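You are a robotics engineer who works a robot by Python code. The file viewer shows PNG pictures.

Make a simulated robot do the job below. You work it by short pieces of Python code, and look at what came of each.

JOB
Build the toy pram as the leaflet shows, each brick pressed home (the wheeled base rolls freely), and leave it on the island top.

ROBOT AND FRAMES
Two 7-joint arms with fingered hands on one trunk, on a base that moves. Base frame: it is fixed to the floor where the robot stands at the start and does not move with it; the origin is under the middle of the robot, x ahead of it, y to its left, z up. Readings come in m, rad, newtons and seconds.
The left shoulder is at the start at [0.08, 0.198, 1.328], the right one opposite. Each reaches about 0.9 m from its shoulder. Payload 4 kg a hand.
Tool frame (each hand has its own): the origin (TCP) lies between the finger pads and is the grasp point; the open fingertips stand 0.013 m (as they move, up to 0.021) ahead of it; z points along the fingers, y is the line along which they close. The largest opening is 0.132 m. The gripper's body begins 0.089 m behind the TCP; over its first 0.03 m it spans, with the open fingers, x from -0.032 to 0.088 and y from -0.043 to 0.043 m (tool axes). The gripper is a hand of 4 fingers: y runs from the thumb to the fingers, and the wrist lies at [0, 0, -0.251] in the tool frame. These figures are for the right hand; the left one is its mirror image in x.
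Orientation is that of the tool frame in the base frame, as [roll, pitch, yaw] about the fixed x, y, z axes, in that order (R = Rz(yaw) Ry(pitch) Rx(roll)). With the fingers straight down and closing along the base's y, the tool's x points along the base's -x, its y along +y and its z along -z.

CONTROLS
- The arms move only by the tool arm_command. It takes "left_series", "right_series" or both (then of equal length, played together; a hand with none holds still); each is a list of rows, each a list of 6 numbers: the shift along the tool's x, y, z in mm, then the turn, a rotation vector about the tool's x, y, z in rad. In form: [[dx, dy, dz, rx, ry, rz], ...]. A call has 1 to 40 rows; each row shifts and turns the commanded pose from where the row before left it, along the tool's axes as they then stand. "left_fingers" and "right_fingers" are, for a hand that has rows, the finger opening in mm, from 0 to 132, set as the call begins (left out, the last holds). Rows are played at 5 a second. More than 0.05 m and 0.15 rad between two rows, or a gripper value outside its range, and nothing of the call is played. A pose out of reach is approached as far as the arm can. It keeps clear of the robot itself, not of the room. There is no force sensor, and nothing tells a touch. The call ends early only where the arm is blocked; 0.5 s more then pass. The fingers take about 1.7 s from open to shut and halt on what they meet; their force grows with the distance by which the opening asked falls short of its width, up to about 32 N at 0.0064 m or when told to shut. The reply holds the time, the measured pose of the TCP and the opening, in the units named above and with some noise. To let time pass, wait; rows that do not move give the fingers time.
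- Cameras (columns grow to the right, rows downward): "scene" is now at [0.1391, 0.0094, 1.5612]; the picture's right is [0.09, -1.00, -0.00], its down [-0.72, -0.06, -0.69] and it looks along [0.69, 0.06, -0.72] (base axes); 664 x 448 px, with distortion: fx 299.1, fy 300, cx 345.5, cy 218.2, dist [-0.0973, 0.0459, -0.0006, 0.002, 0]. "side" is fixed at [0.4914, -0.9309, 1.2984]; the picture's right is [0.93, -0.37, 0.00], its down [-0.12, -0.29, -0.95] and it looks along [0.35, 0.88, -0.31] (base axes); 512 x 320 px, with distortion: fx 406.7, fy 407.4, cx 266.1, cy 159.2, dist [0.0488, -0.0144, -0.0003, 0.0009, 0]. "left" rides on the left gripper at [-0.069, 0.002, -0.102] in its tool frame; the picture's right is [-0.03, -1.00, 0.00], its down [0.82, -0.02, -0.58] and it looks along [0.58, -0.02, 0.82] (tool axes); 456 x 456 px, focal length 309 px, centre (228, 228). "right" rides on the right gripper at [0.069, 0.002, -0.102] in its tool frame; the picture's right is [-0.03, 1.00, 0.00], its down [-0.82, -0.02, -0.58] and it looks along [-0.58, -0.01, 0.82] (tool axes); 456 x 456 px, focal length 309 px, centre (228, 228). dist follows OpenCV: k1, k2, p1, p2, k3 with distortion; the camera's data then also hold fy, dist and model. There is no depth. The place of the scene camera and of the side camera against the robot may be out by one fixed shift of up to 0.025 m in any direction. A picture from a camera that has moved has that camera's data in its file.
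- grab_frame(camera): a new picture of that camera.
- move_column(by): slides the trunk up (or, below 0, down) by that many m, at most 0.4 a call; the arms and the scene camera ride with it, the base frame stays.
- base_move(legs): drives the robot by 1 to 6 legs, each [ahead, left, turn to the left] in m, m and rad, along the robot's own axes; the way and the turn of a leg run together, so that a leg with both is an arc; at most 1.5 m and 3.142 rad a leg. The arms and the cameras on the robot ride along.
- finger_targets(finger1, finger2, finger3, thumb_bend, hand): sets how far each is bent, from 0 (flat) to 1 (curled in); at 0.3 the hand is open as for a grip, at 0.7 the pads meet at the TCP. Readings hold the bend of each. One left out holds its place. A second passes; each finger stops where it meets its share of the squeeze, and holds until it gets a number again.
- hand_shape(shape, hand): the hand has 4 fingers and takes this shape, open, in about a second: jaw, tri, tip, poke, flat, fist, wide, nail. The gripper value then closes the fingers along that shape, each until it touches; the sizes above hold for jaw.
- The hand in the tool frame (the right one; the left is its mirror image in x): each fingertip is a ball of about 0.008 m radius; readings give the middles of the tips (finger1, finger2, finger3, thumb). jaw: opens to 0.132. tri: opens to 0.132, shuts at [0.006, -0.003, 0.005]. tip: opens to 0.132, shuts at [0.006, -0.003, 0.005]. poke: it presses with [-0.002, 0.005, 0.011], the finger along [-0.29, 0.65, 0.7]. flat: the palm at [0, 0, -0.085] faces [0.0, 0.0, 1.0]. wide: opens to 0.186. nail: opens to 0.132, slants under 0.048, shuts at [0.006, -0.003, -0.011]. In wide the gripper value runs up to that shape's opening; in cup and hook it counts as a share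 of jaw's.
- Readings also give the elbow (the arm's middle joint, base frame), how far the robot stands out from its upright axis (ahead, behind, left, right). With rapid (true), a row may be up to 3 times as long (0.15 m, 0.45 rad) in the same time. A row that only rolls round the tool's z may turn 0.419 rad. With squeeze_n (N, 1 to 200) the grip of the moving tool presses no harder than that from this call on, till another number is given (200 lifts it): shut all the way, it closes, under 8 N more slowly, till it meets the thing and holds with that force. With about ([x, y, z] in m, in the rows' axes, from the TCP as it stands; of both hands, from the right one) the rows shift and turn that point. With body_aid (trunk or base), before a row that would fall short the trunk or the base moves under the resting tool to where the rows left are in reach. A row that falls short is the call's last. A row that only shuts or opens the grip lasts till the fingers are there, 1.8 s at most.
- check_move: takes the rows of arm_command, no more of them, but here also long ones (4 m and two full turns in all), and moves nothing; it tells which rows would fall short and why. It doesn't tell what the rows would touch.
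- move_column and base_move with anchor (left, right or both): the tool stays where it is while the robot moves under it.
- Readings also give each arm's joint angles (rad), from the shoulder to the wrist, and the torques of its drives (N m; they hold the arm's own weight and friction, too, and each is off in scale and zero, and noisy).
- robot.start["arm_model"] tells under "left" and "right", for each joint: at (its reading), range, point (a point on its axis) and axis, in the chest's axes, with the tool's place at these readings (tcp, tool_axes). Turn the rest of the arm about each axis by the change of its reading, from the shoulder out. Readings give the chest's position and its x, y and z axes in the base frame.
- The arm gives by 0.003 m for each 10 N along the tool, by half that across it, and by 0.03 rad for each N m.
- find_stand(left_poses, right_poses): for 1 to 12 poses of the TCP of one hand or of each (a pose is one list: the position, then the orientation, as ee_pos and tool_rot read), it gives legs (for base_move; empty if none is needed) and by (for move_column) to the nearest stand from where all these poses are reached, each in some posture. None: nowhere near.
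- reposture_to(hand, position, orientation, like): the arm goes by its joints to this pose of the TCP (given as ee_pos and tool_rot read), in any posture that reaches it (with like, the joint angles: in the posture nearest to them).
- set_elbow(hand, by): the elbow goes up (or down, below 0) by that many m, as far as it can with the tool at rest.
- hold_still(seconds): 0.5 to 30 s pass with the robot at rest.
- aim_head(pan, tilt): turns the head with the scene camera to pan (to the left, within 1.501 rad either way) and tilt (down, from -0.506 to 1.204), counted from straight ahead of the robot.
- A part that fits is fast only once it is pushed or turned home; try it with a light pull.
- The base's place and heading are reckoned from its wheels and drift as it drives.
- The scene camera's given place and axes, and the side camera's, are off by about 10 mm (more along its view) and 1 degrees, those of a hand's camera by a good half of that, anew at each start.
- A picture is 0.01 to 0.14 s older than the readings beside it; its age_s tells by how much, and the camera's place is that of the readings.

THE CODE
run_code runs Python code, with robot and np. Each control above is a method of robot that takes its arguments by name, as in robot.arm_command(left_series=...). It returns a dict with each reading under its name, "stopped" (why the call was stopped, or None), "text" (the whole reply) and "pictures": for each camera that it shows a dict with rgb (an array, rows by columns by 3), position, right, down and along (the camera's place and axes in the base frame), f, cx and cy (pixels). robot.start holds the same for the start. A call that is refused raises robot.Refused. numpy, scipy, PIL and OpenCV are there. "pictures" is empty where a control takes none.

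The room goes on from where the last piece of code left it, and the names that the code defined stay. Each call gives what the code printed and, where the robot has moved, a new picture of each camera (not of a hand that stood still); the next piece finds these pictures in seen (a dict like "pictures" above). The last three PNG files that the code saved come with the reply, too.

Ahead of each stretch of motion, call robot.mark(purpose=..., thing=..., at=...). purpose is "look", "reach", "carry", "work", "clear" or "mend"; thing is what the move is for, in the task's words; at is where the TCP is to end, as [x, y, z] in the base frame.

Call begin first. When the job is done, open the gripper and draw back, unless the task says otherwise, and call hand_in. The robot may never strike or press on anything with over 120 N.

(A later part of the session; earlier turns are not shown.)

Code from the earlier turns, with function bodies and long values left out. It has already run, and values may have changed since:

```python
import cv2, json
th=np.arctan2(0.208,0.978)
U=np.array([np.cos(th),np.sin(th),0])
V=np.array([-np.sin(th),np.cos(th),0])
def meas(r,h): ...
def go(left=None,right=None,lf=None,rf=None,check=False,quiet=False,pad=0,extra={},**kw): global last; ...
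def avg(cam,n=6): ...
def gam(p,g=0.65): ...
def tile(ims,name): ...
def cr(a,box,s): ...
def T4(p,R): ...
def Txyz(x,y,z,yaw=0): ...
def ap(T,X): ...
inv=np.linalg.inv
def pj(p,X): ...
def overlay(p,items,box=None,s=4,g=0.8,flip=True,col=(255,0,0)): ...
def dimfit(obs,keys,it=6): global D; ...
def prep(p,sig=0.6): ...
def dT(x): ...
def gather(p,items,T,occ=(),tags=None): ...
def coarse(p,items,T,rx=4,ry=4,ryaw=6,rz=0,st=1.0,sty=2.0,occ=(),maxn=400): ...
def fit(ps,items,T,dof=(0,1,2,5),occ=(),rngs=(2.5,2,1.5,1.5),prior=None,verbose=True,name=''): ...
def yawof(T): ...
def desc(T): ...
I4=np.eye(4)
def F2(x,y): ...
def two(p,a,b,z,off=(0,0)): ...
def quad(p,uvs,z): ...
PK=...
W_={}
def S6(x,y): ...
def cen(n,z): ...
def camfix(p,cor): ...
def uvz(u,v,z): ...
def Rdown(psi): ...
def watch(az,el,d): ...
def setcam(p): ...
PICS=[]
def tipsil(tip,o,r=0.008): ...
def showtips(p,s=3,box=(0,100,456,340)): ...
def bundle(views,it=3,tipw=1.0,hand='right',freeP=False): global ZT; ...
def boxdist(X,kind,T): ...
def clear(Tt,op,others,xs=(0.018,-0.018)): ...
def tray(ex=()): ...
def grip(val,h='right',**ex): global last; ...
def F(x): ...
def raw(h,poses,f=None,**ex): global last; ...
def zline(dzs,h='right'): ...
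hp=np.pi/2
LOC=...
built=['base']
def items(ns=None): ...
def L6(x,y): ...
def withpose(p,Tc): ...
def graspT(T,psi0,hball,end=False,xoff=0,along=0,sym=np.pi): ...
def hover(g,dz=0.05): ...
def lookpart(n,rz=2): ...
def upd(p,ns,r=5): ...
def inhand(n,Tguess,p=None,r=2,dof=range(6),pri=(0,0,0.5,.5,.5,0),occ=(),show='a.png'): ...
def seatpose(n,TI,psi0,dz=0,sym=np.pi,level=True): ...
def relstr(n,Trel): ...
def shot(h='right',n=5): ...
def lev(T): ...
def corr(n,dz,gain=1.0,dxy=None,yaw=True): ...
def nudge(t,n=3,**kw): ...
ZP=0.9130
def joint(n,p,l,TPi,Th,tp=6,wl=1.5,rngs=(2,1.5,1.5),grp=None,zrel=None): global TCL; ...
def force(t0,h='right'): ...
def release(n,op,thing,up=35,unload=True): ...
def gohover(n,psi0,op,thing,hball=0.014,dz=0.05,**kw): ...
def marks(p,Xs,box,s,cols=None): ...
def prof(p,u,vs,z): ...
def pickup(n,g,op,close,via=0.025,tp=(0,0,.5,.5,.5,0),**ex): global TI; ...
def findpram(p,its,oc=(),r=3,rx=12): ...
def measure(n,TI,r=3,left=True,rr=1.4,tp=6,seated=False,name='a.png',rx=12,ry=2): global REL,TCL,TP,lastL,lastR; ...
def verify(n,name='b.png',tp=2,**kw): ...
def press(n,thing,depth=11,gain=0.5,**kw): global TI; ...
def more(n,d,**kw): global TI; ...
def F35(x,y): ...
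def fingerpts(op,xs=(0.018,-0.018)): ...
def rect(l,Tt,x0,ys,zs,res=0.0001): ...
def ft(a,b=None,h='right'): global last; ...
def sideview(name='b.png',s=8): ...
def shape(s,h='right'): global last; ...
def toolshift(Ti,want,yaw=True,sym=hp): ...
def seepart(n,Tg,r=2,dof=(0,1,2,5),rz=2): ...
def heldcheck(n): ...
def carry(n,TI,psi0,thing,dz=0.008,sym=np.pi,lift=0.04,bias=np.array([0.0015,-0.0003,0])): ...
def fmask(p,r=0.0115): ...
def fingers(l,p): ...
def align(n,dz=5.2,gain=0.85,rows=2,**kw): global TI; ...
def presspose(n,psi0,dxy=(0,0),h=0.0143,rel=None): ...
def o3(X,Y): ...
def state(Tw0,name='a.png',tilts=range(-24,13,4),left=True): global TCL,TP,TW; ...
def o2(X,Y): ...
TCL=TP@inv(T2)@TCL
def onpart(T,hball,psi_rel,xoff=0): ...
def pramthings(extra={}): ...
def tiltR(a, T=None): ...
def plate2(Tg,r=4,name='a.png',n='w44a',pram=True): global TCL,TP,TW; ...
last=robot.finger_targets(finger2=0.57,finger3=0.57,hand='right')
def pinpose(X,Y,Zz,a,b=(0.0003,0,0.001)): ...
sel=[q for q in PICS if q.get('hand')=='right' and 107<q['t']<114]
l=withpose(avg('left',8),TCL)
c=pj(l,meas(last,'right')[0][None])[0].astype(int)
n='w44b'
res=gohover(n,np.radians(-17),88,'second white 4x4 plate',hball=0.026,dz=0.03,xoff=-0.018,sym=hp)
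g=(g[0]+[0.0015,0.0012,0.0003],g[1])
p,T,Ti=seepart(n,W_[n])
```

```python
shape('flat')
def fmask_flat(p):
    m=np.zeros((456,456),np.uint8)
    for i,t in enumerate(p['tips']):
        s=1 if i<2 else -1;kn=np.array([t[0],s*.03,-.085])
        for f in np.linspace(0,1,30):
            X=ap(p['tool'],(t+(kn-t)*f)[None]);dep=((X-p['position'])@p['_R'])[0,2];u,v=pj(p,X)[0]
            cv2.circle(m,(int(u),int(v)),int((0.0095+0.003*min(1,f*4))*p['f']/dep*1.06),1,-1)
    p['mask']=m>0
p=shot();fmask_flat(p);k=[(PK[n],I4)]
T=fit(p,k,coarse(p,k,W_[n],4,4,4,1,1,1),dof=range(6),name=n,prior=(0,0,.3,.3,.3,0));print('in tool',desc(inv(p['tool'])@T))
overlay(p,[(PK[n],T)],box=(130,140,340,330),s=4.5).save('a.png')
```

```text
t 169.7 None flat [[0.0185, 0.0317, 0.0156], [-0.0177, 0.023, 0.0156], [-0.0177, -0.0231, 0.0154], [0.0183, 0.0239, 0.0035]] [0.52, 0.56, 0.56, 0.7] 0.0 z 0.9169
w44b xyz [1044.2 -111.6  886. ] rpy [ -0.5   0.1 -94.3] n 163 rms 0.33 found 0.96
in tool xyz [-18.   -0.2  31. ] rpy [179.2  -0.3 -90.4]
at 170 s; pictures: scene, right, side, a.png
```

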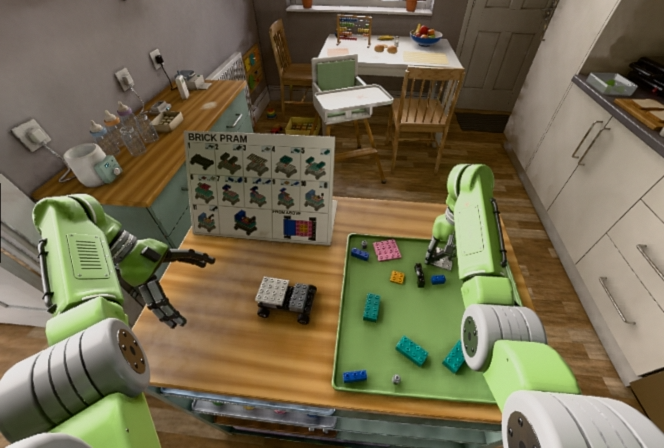

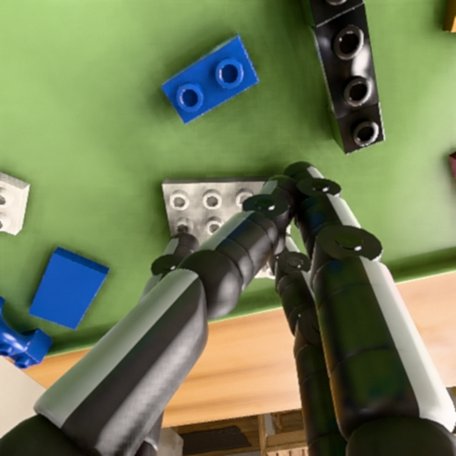

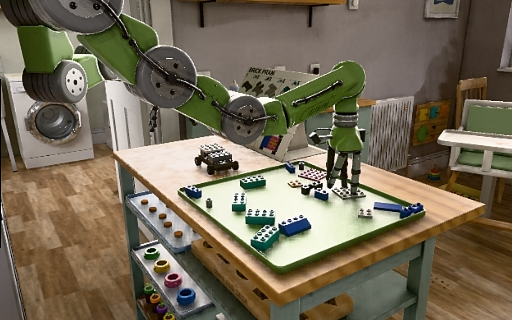

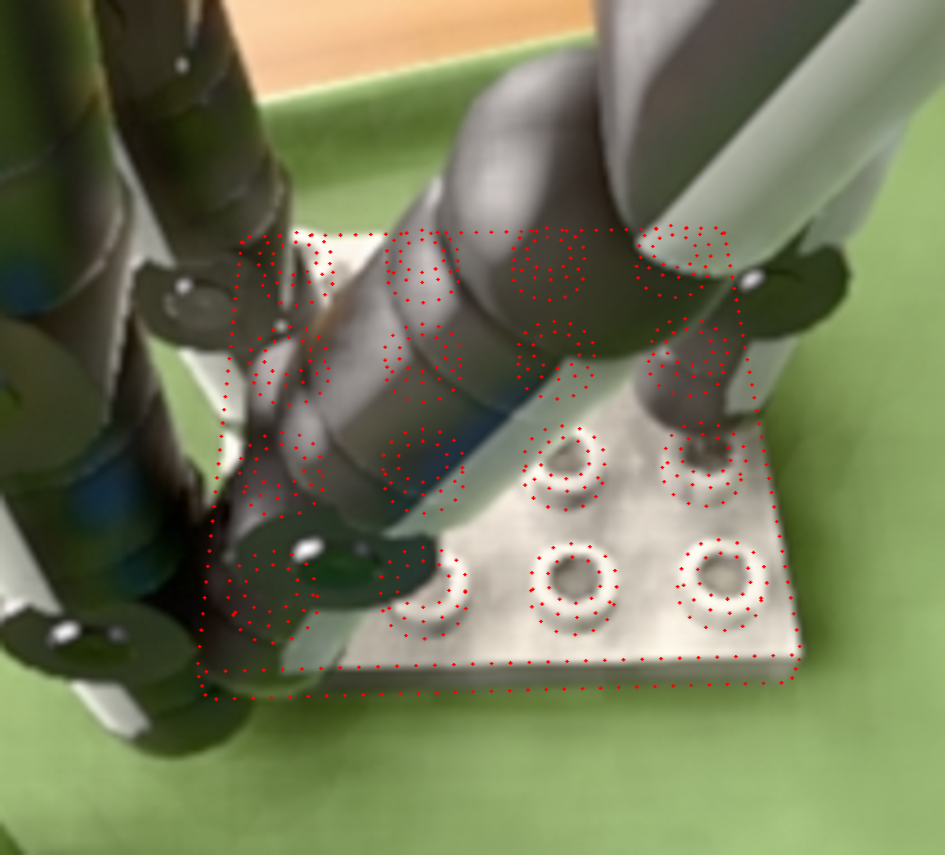

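```python
TI=inv(p['tool'])@T
t=seatpose(n,TI,hp,0.008,hp)
robot.mark(purpose='carry',thing='second white 4x4 plate',at=F(t[0]-[0,0,0.008]))
raw('right',zline([2,4,8,16,28,36]));print(last['right_fingertips'])
p=shot();fmask_flat(p)
T=fit(p,k,coarse(p,k,p['tool']@TI,2,2,2,2,1,1),dof=range(6),name=n,prior=(0,0,.3,.3,.3,0));print('in tool',desc(inv(p['tool'])@T))
overlay(p,[(PK[n],T)],box=(130,140,340,330),s=4.5).save('a.png')
```

```text
t 171.4 stopped None chest z 1.337
right pos [ 1.025 -0.11   0.95 ] uvz [ 0.98  -0.321  0.95 ] err mm [-1.109 -1.203 -1.052] rot err [-0.006 -0.003  0.002] open 0.0 q [-0.012, 0.733, 0.15, 1.038, 2.168, 2.477, 0.894]
   torq [0.96, 13.17, 15.13, 5.04, -0.16, 0.11, -0.02]
[[0.0181, 0.0325, 0.0174], [-0.0177, 0.023, 0.0156], [-0.0185, -0.0218, 0.0163], [0.0189, 0.0229, 0.0021]]
w44b xyz [1043.6 -111.3  919.1] rpy [  0.5   0.1 -94.3] n 161 rms 0.41 found 0.98
in tool xyz [-18.3   0.5  31.2] rpy [-179.6   -0.4  -90.6]
at 171 s; pictures: scene, right, side, a.png
```

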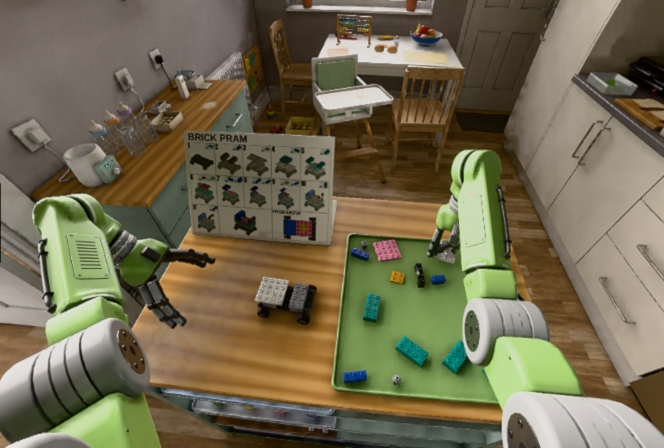

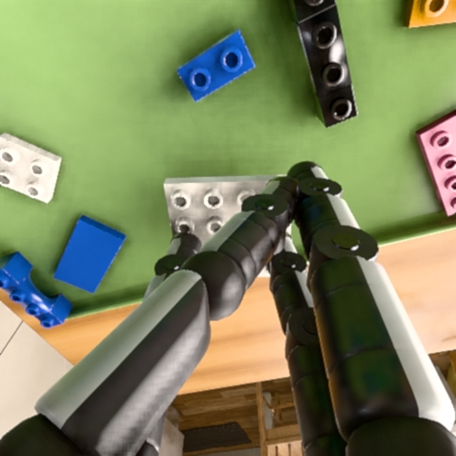

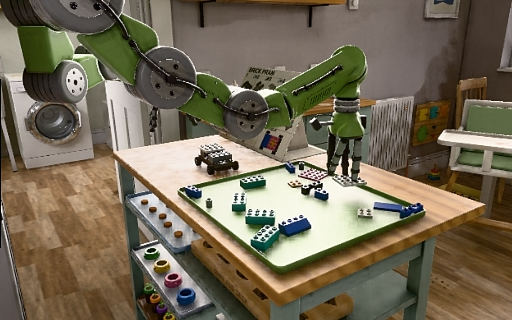

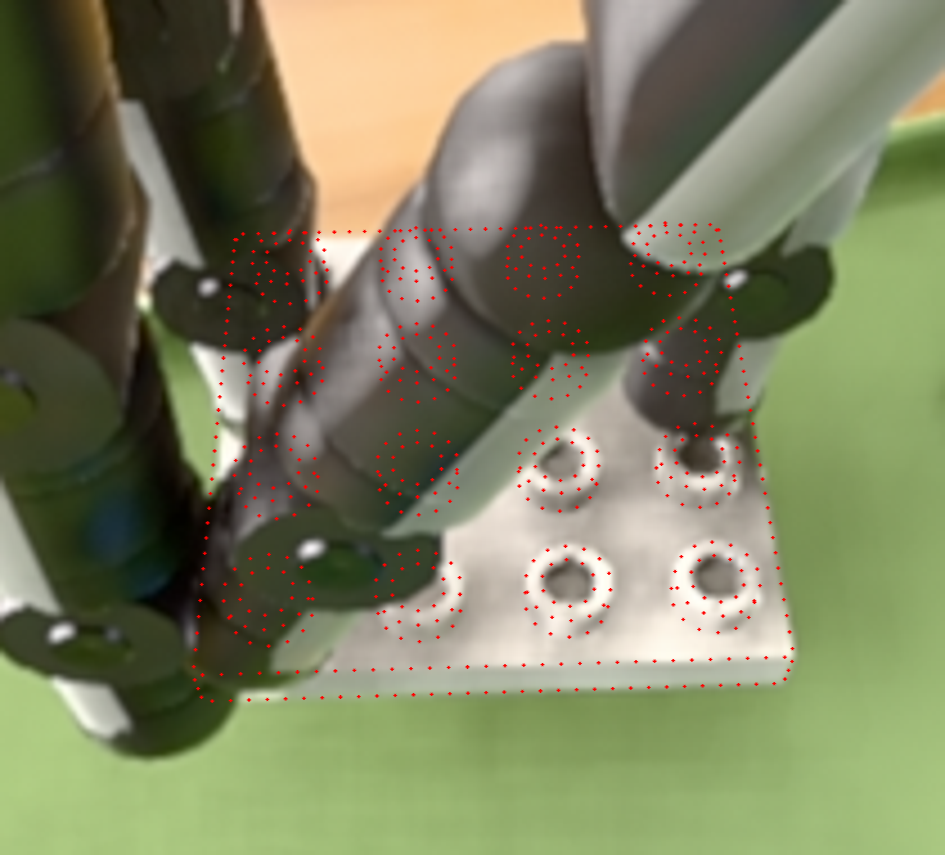

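```python
TI=inv(p['tool'])@T
if 'fmask0' not in globals(): fmask0=fmask
def fmask(p,r=0.0115):
    return fmask_flat(p) if p['tips'][3][1]>0.01 else fmask0(p,r)
if carry(n,TI,hp,'second white 4x4 plate',dz=0.0095,sym=hp,lift=0.008):
    TI=measure(n,TI,tp=2)
```

```text
t 175.4 stopped None chest z 1.3488
right pos [0.801 0.187 0.971] uvz [0.822 0.016 0.971] err mm [-2.261  0.168 -2.049] rot err [-0.008  0.002 -0.002] open 0.0 q [-0.702, 0.422, 0.614, 0.922, 2.094, 2.574, -0.288]
R only: dXYZ [ 0.42 -1.54  9.31] rot [-0.63 -0.14 -0.28]
   joint n [298, 154, 957, 350] found [0.7, 0.99, 0.95, 0.97] rms 0.37
JOINT: dXYZ [-0.32 -1.08  7.85] rot [-0.4  -0.34 -0.4 ] | in tool xyz [-18.6  -0.2  32. ] rpy [-179.9   -0.2  -90.4] | pram xyz [794.9 236.8 912. ] rpy [  0.    0.  -81.2]
at 175 s; pictures: scene, right, side, a.png
```

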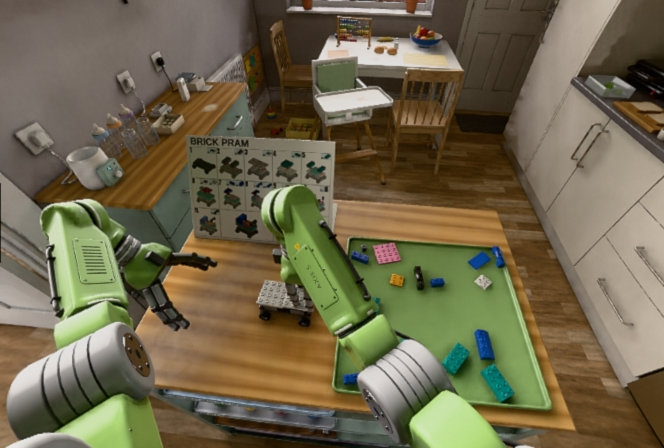

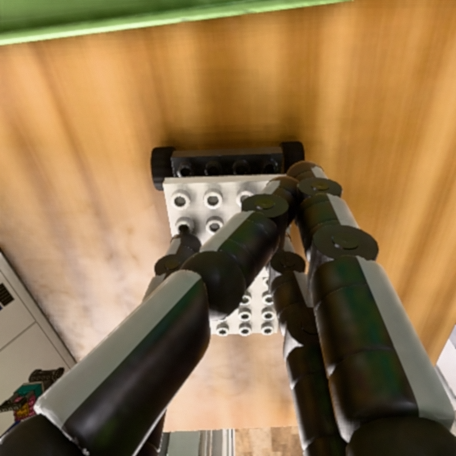

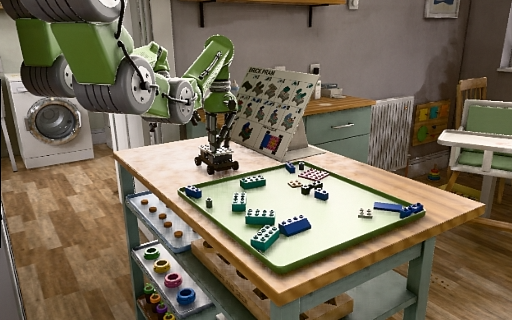

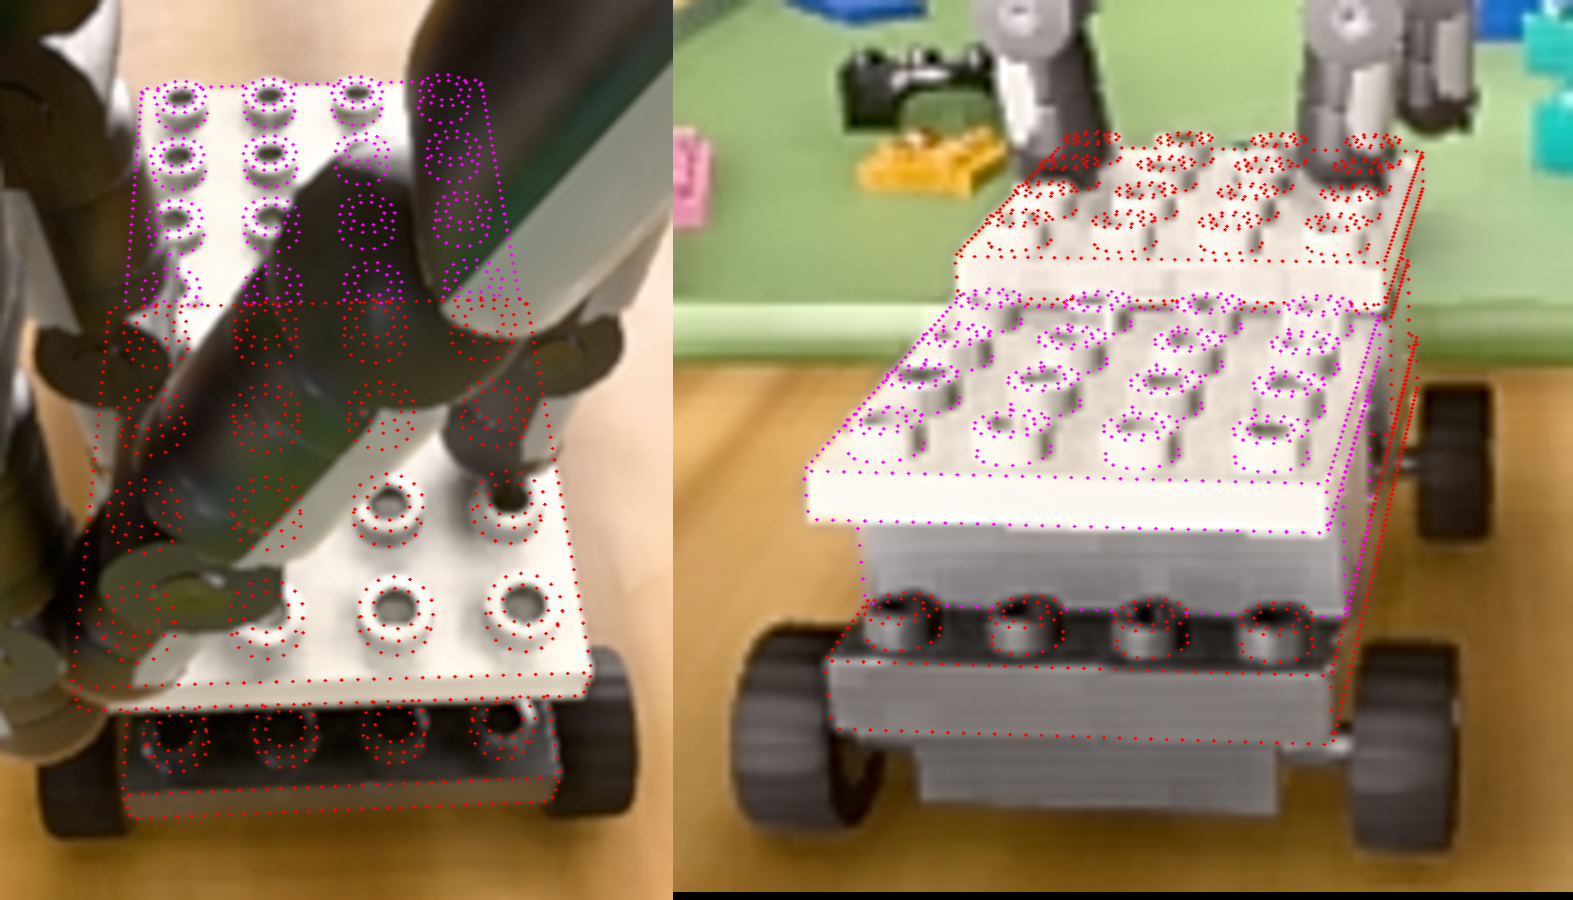

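```python
E=(REL[:3,3]-LOC[n][:3,3])*1000;dxy=(E[0]-0.35,E[1])
raw('right',[corr(n,7.5,1.0,dxy),corr(n,6.5,1.0,dxy),corr(n,5.0,1.0,dxy)]);TI=measure(n,TI,rx=3,tp=2)
```

```text
t 176.2 stopped None chest z 1.3488
right pos [0.801 0.185 0.969] uvz [0.822 0.014 0.969] err mm [-3.161 -1.456 -1.203] rot err [-0.009  0.003 -0.002] open 0.0 q [-0.698, 0.426, 0.607, 0.922, 2.101, 2.566, -0.291]
   torq [0.8, 10.64, 16.32, 5.39, -0.29, 0.24, -0.11]
R only: dXYZ [ 1.41 -0.16  6.82] rot [-0.44 -0.42  0.15]
   joint n [294, 154, 939, 368] found [0.7, 0.99, 0.96, 0.98] rms 0.38
JOINT: dXYZ [0.9  0.32 5.97] rot [-0.2  -0.42  0.05] | in tool xyz [-18.6  -0.3  32. ] rpy [-180.     0.1  -90.2] | pram xyz [793.7 235.7 911.9] rpy [  0.    0.  -81.4]
at 176 s; pictures: scene, side, a.png
```

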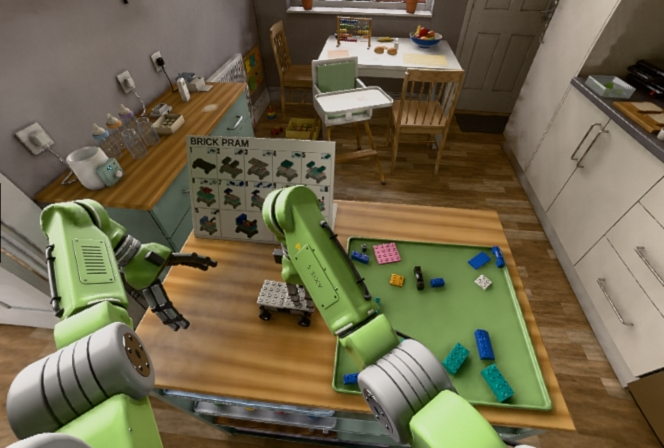

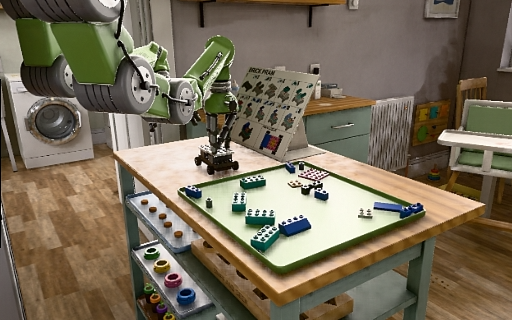

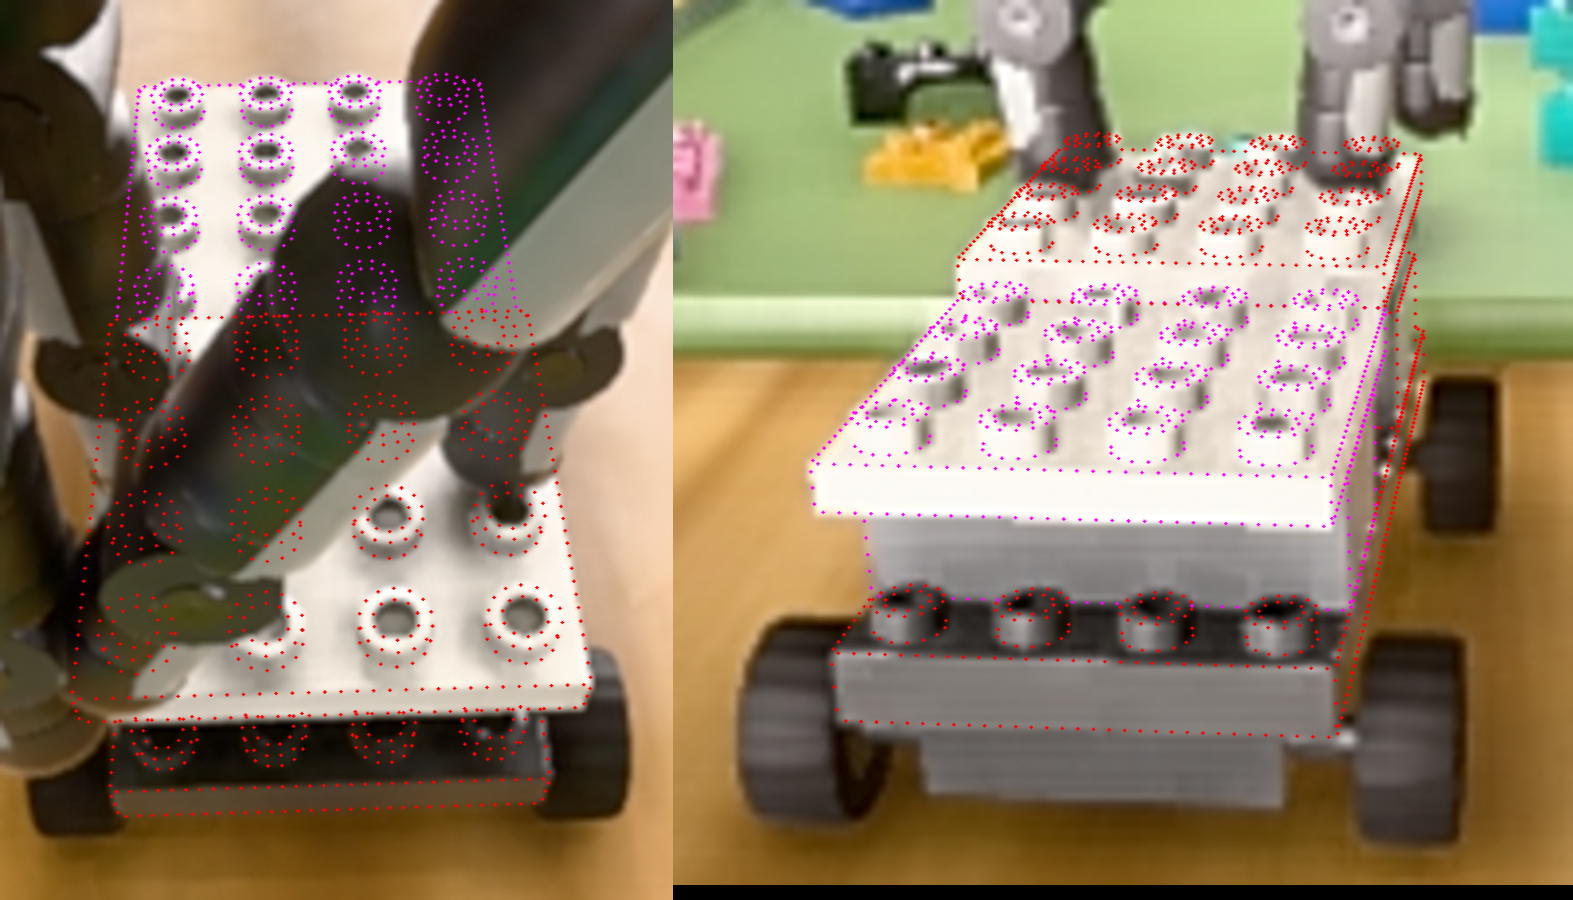

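```python
robot.mark(purpose='work',thing='second white 4x4 plate',at=F(corr(n,0)[0]));T0=list(last['right_joint torques'])
raw('right',[corr(n,d,1.0,(0.95,0.15)) for d in (5,3.5,2,0,-3,-6,-9,-12)]);print('F',force(T0),last['right_fingertips']);TI=measure(n,TI,rx=5,name='b.png',tp=2,rr=2.1)
```

```text
t 178.1 stopped None chest z 1.351
right pos [0.803 0.19  0.963] uvz [0.825 0.019 0.963] err mm [-1.754  2.629 10.67 ] rot err [0.015 0.001 0.001] open 0.0 q [-0.691, 0.44, 0.555, 0.948, 2.164, 2.506, -0.248]
   torq [2.16, 4.04, 3.54, 0.78, -1.53, -1.32, -0.01]
F 18.408282070387667 [[0.0181, 0.0325, 0.0174], [-0.0177, 0.023, 0.0156], [-0.0185, -0.0218, 0.0163], [0.0189, 0.0229, 0.0021]]
R only: dXYZ [-4.61  0.92 -2.85] rot [ 0.17 -0.99  0.75]
   joint n [326, 152, 981, 286] found [0.6, 0.99, 0.95, 0.97] rms 0.38
JOINT: dXYZ [-4.28  1.19 -3.24] rot [ 0.25 -0.92  0.64] | in tool xyz [-18.9   0.3  33.3] rpy [178.2   0.2 -90.1] | pram xyz [794.4 236.4 914.1] rpy [  0.    0.  -82.1]
at 178 s; pictures: scene, right, side, b.png
```

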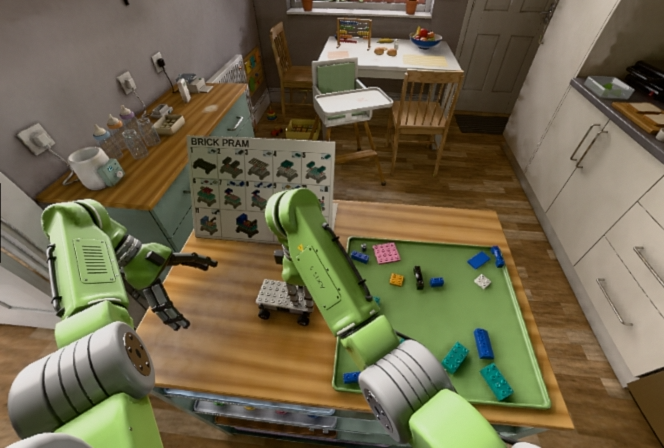

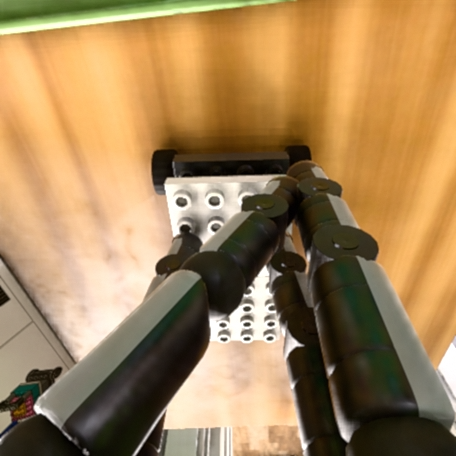

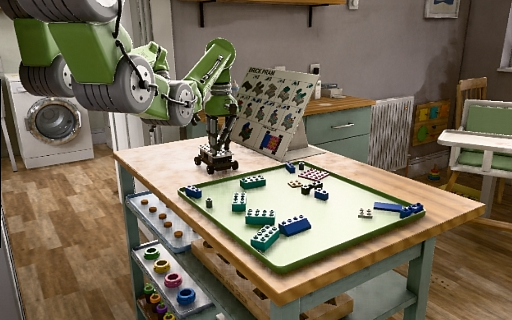

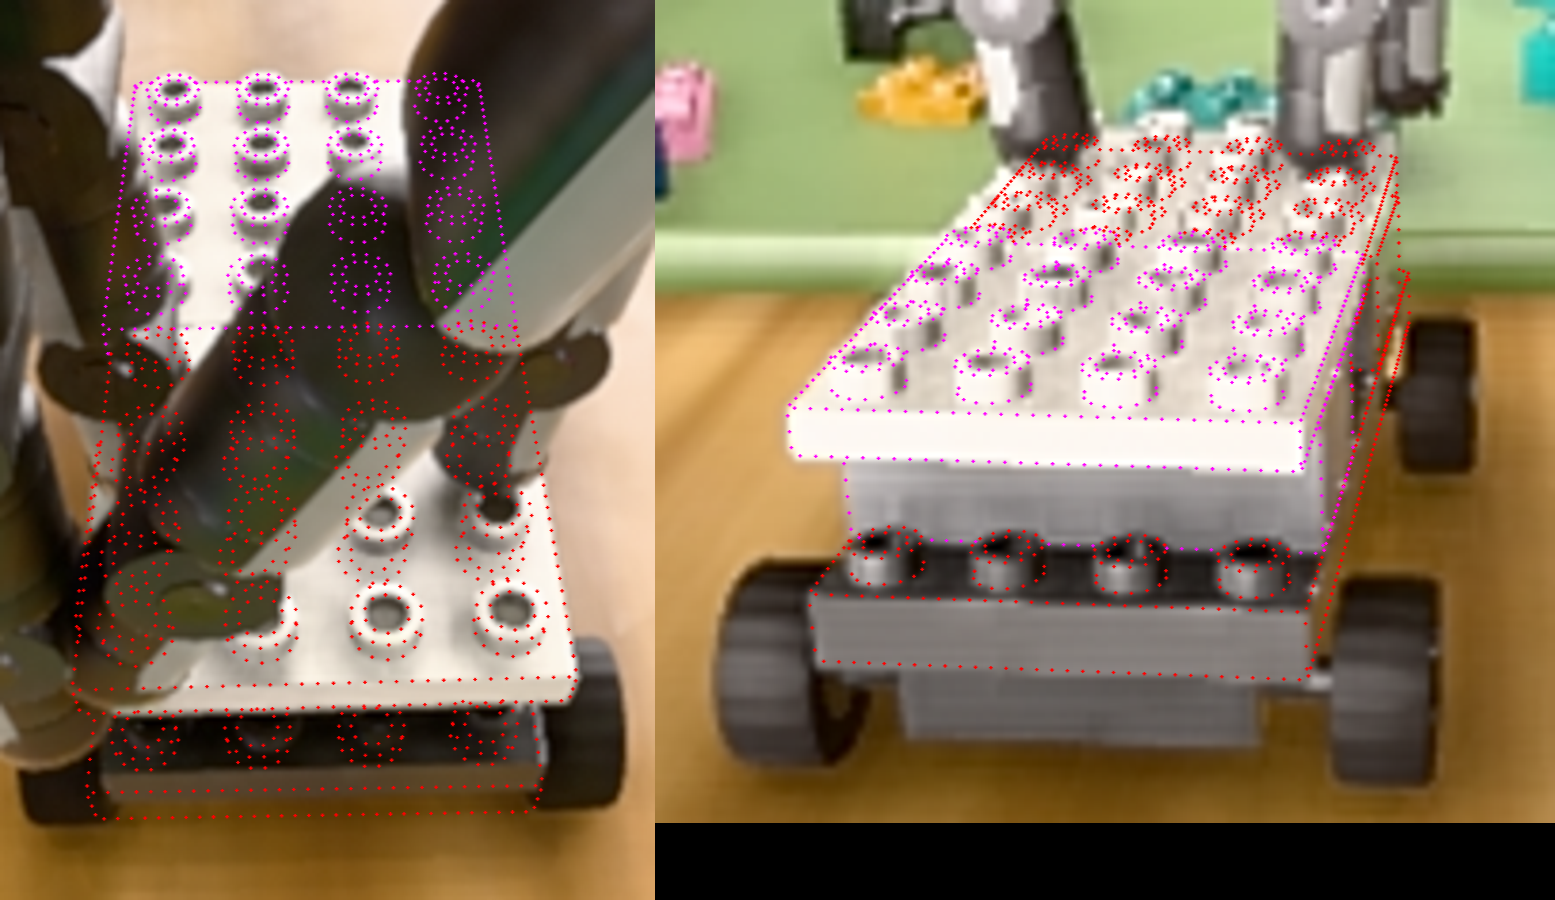

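```python
TP=lev(T4(*meas(last,'right'))@TI@inv(LOC[n]));TP[2,3]=ZP
TI=measure(n,TI,rx=2,r=1,name='b.png',tp=2,rr=1.4)
l=withpose(avg('left',8),TCL);c=pj(l,ap(TP,np.array([[0,0,0.02]])))[0].astype(int);cr(gam(l,1.6),(c[0]-60,c[1]-55,c[0]+60,c[1]+40),9).rotate(180).save('a.png')
```

```text
R only: dXYZ [ 0.28 -0.06  0.18] rot [ 0.25 -0.94 -0.04]
   joint n [283, 150, 937, 288] found [0.74, 1.0, 0.95, 0.98] rms 0.37
JOINT: dXYZ [0.12 0.15 0.2 ] rot [ 0.18 -0.65 -0.13] | in tool xyz [-18.3   0.5  32.1] rpy [178.5   0.1 -90.1] | pram xyz [794.3 240.2 911.9] rpy [  0.    0.  -81.3]
at 178 s; pictures: b.png, a.png
```

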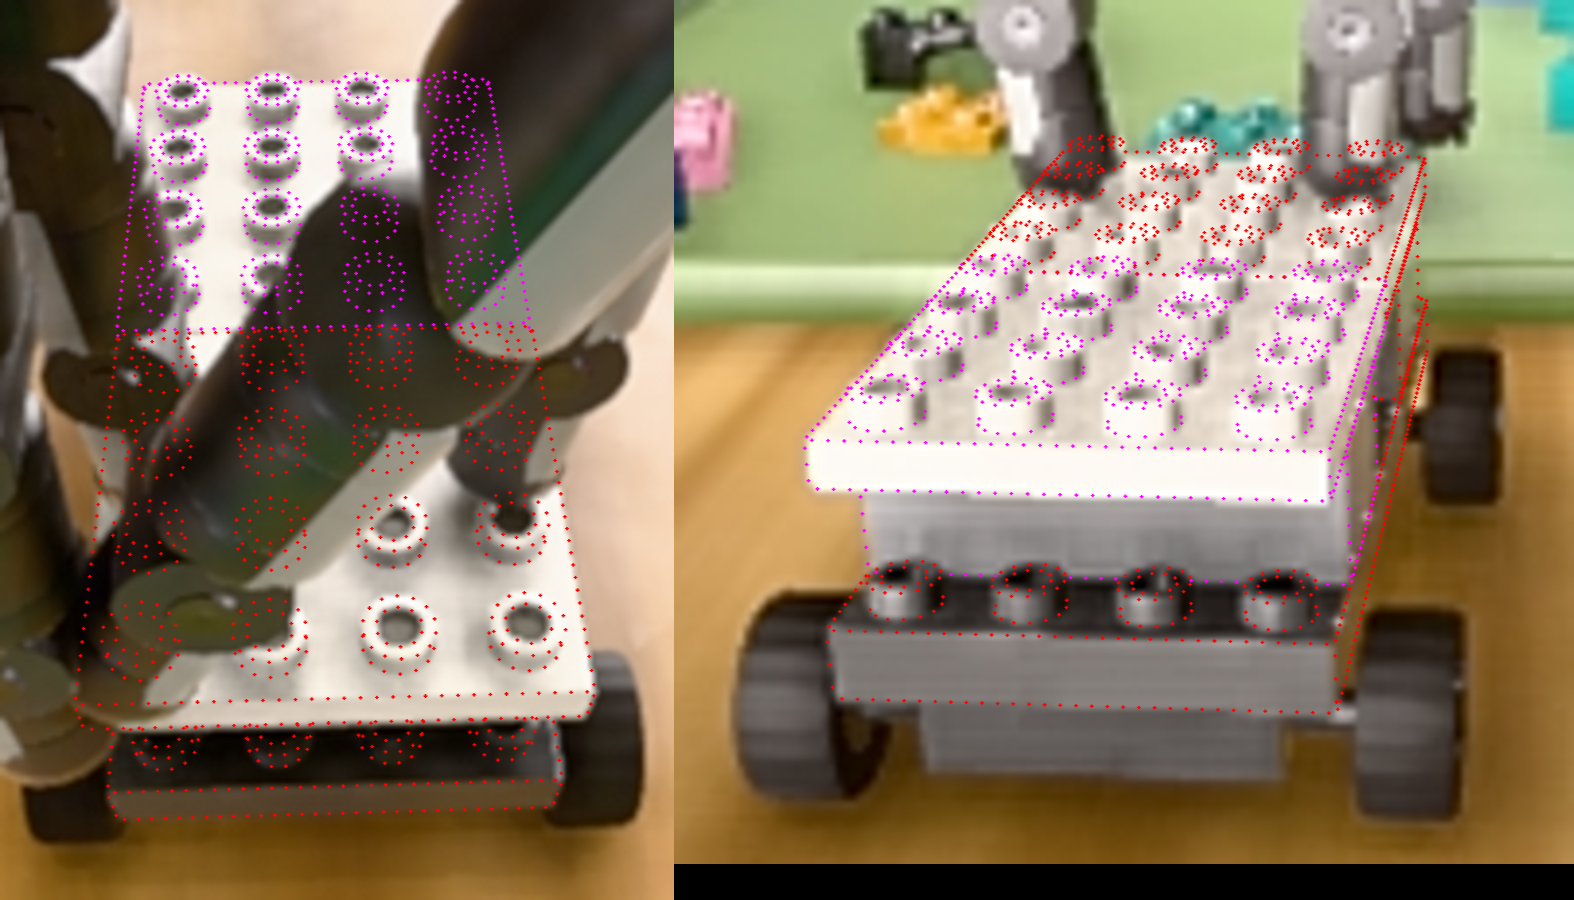

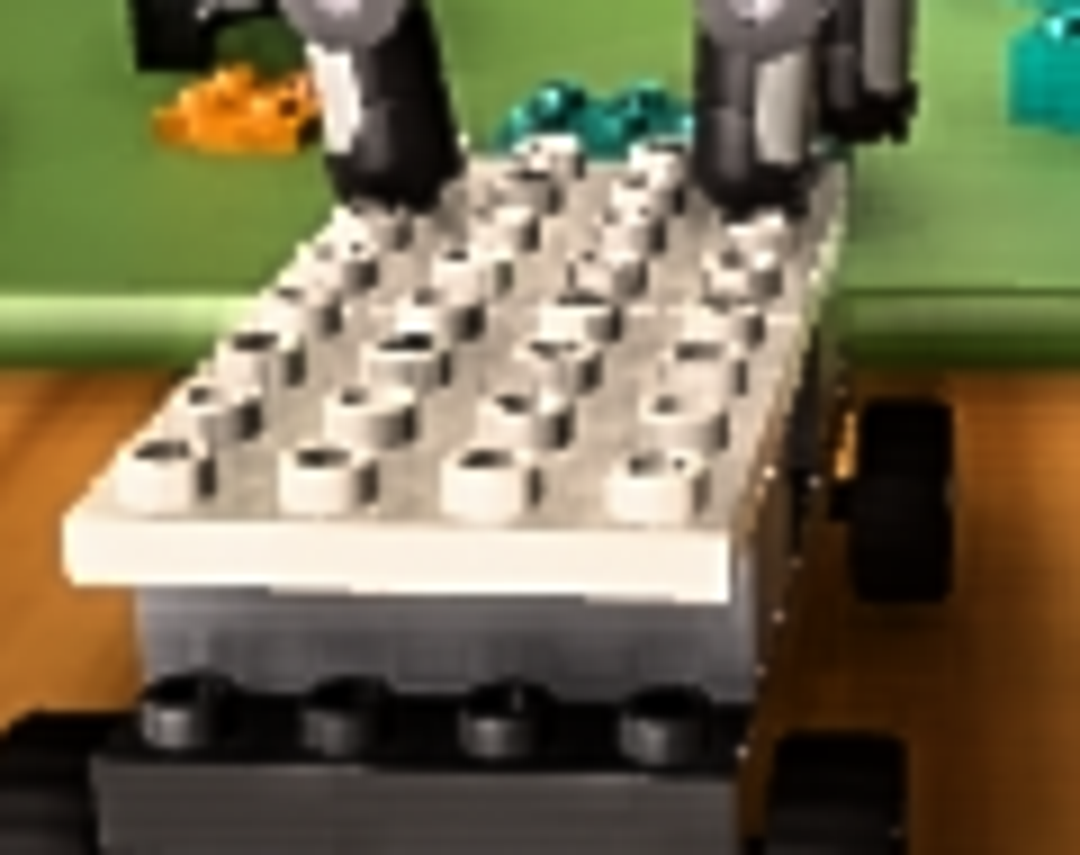

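```python
def follow(n):
    """the pram rolls with an engaged part: start its fit from there"""
    global TP
    Th=T4(*meas(last,'right'))@TI;E=(inv(TP)@Th)[:3,3]-LOC[n][:3,3];TP=TP@Txyz(E[0],E[1]*0.5,0)
def more(n,d,**kw):
    global TI
    raw('right',zline(list(np.linspace(0,-d,int(np.ceil(d/2.5))+1)[1:])));print('F',force(T0),last['right_fingertips']);follow(n);TI=measure(n,TI,**{**dict(rx=2,r=1,name='b.png',tp=2,rr=2.1),**kw})
def press(n,thing,depth=11,gain=0.8,dxy=None,first=(4,2,0),**kw):
    global TI,T0
    robot.mark(purpose='work',thing=thing,at=F(corr(n,0)[0]));T0=list(last['right_joint torques'])
    dzs=list(first)+list(np.linspace(0,-depth,int(np.ceil(depth/3))+1)[1:])
    raw('right',[corr(n,d,gain,dxy) for d in dzs]);print('F',force(T0),last['right_fingertips']);follow(n);TI=measure(n,TI,**{**dict(rx=2,r=1,name='b.png',tp=2,rr=2.1),**kw})
more(n,4.5)
```

```text
t 178.9 stopped None chest z 1.351
right pos [0.803 0.19  0.962] uvz [0.825 0.019 0.962] err mm [-1.054  3.029 14.27 ] rot err [0.021 0.001 0.002] open 0.0 q [-0.691, 0.442, 0.546, 0.956, 2.178, 2.494, -0.237]
   torq [2.65, 0.63, -0.44, -0.82, -1.74, -1.11, -0.15]
F 25.374405150807544 [[0.0181, 0.0325, 0.0174], [-0.0177, 0.023, 0.0156], [-0.0175, -0.0216, 0.0159], [0.0189, 0.0229, 0.0021]]
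R only: dXYZ [ 0.16 -0.15  0.33] rot [ 0.22 -0.34  0.09]
   joint n [282, 148, 937, 322] found [0.76, 0.98, 0.97, 0.98] rms 0.38
JOINT: dXYZ [-0.01  0.06  0.19] rot [ 0.3  -0.18  0.04] | in tool xyz [-18.4   0.6  31.8] rpy [178.6   0.1 -90.3] | pram xyz [795.  240.8 911.4] rpy [  0.    0.  -81.2]
at 179 s; pictures: scene, side, b.png
```

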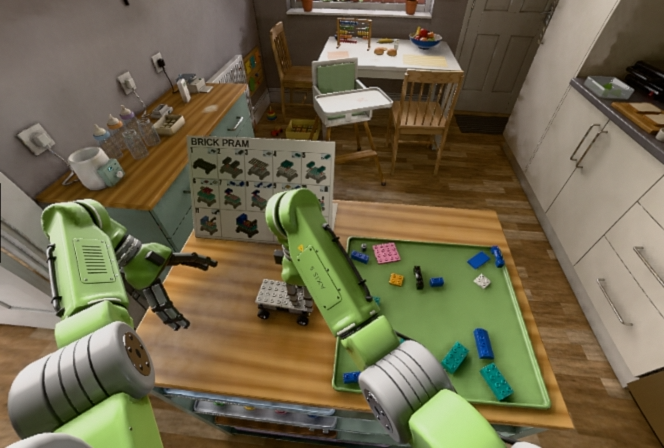

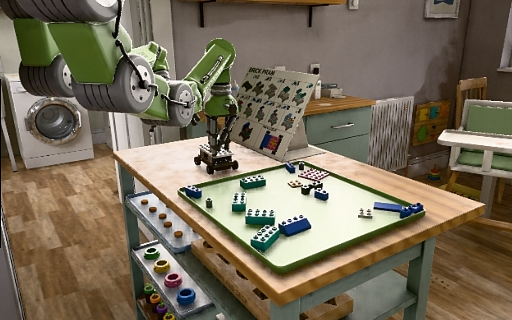

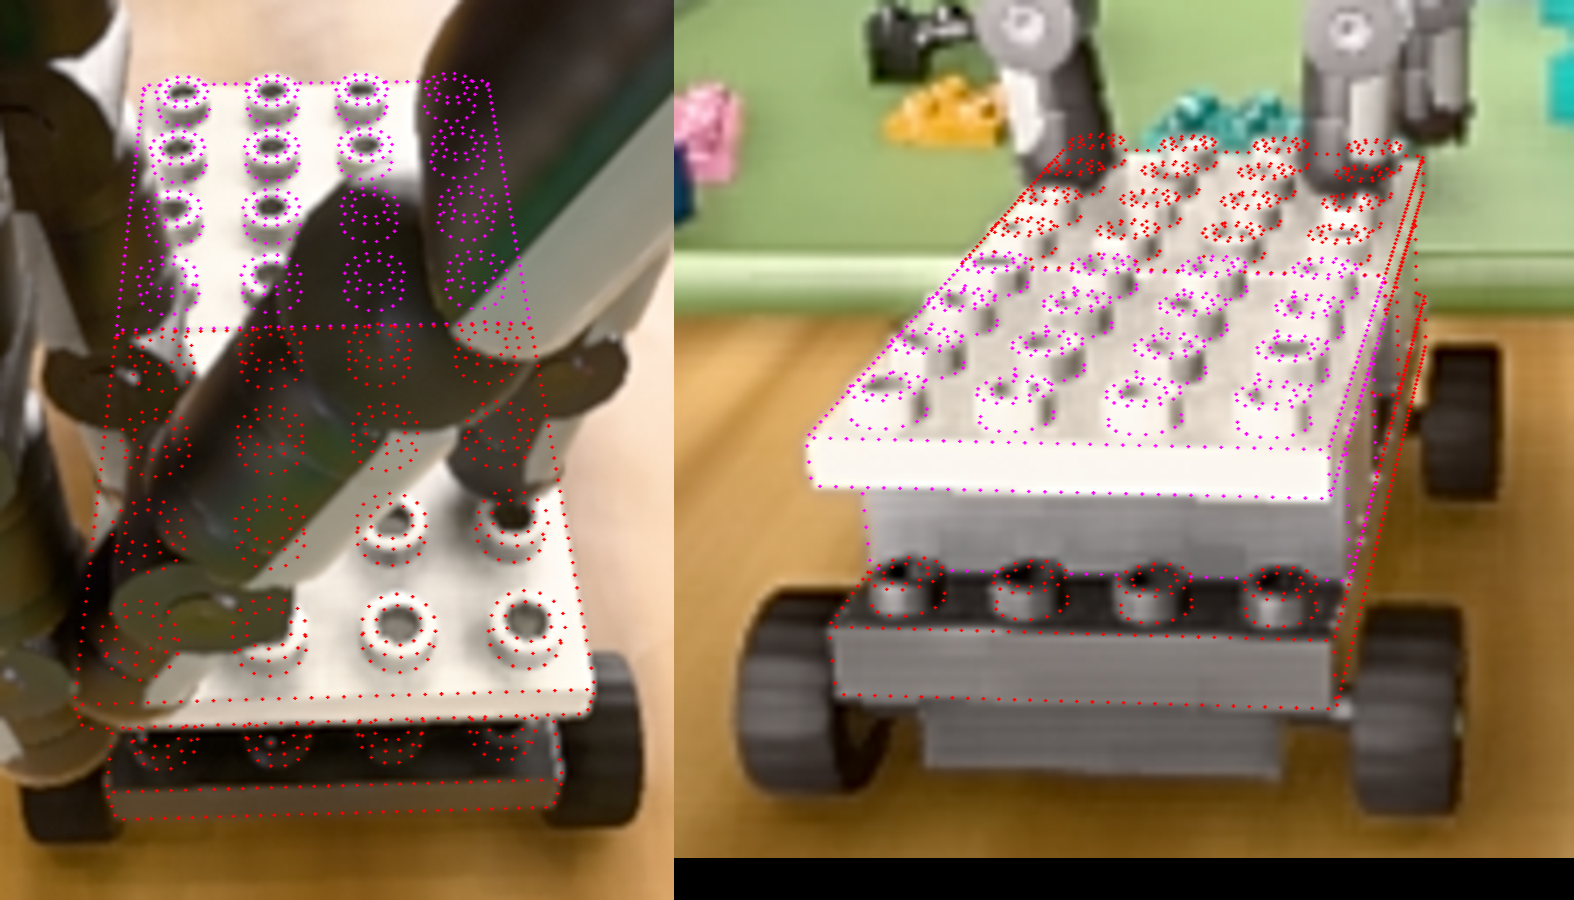

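```python
robot.mark(purpose='clear',thing='second white 4x4 plate',at=F(meas(last,'right')[0]+[0,0,0.03]))
raw('right',zline([9,15,17]))
ft(0.54,0.54)
l=withpose(avg('left',4),TCL);c=pj(l,ap(TP,np.array([[0,0,0.02]])))[0].astype(int);cr(gam(l,1.0),(c[0]-60,c[1]-65,c[0]+60,c[1]+50),8).rotate(180).save('a.png')
```

```text
t 180.0 stopped None chest z 1.3509
right pos [0.803 0.187 0.964] uvz [0.824 0.016 0.964] err mm [-1.554 -0.571 -0.93 ] rot err [-0.003 -0.002  0.   ] open 0.0 q [-0.696, 0.426, 0.586, 0.937, 2.124, 2.541, -0.274]
   torq [0.08, 11.43, 16.14, 4.79, -0.27, 0.42, -0.02]
t 181.3 None [[0.0181, 0.0566, 0.011], [-0.0176, 0.0437, 0.0139], [-0.0175, -0.0436, 0.0124], [0.0179, -0.0213, 0.0134]] [0.4, 0.46, 0.47, 0.71] 0.0636 z 0.9643
at 181 s; pictures: scene, right, side, a.png
```

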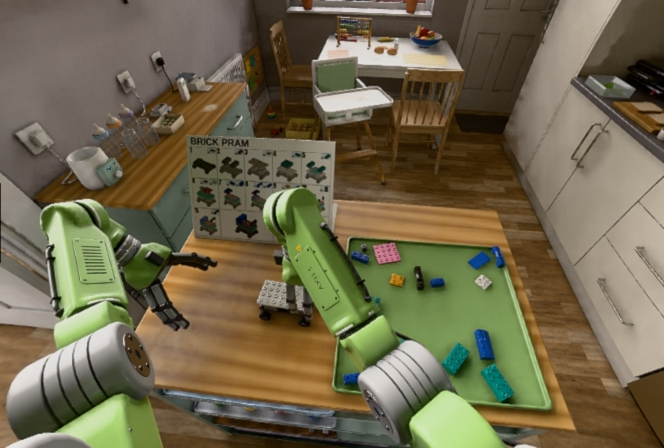

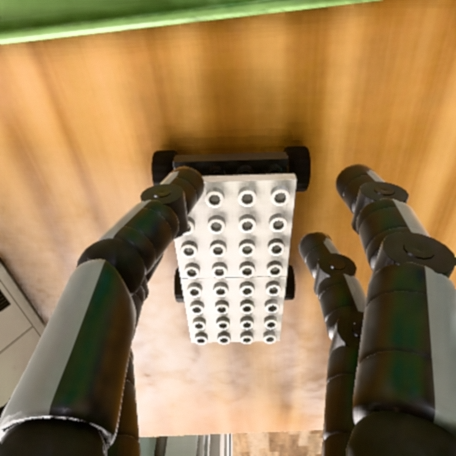

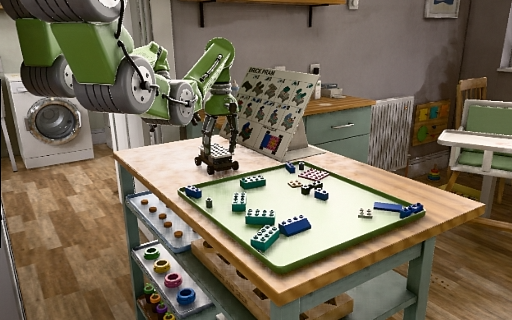

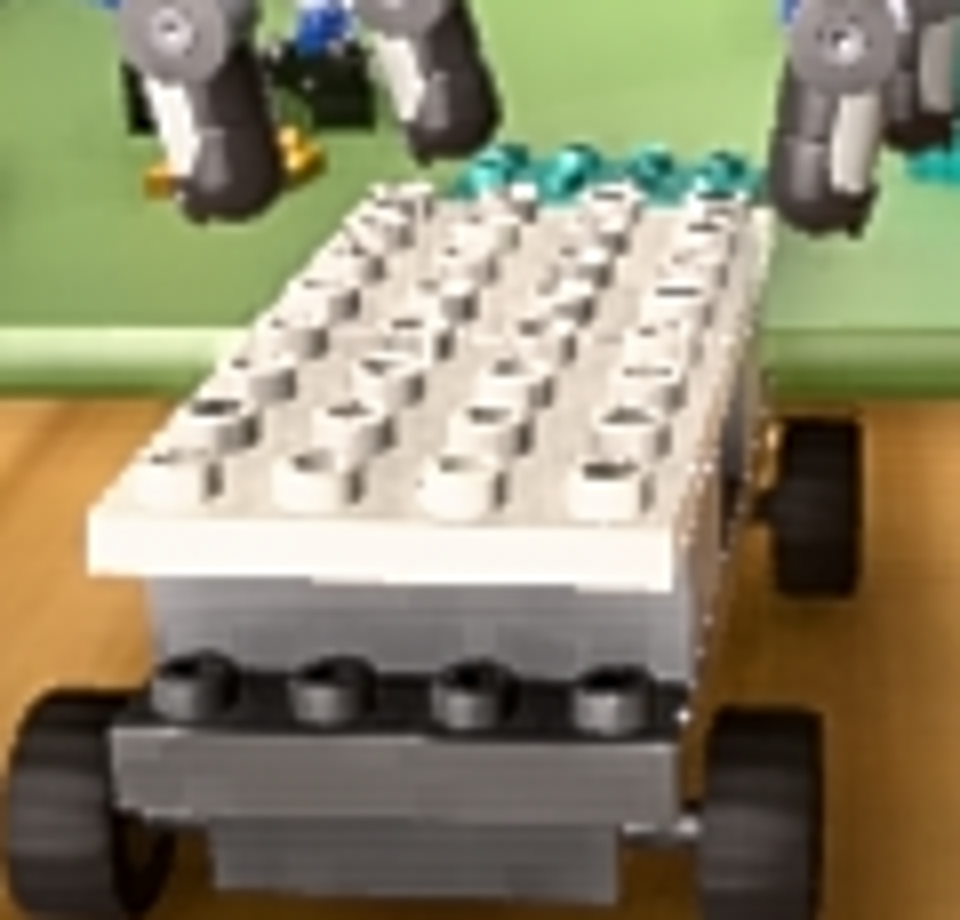

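```python
shape('jaw')
verify(n,rx=6)
```

```text
t 182.2 None jaw [[0.0182, 0.0741, 0.006], [-0.0179, 0.073, 0.0063], [-0.0183, -0.0729, 0.0058], [0.0173, -0.0742, 0.0066]] [0.3, 0.3, 0.3, 0.31] 0.1309 z 0.9642
R only: dXYZ [-0.02  0.04  0.1 ] rot [ 0.06 -0.13  0.11]
   joint n [802, 682, 935, 417] found [0.86, 0.99, 0.96, 0.98] rms 0.32
JOINT: dXYZ [-0.22  0.09 -0.09] rot [ 0.2  -0.1   0.09] | in tool xyz [-18.9   0.4  33.1] rpy [-179.9    0.2  -90.2] | pram xyz [794.4 236.9 911.9] rpy [  0.    0.  -81.4]
at 182 s; pictures: scene, right, side, b.png
```

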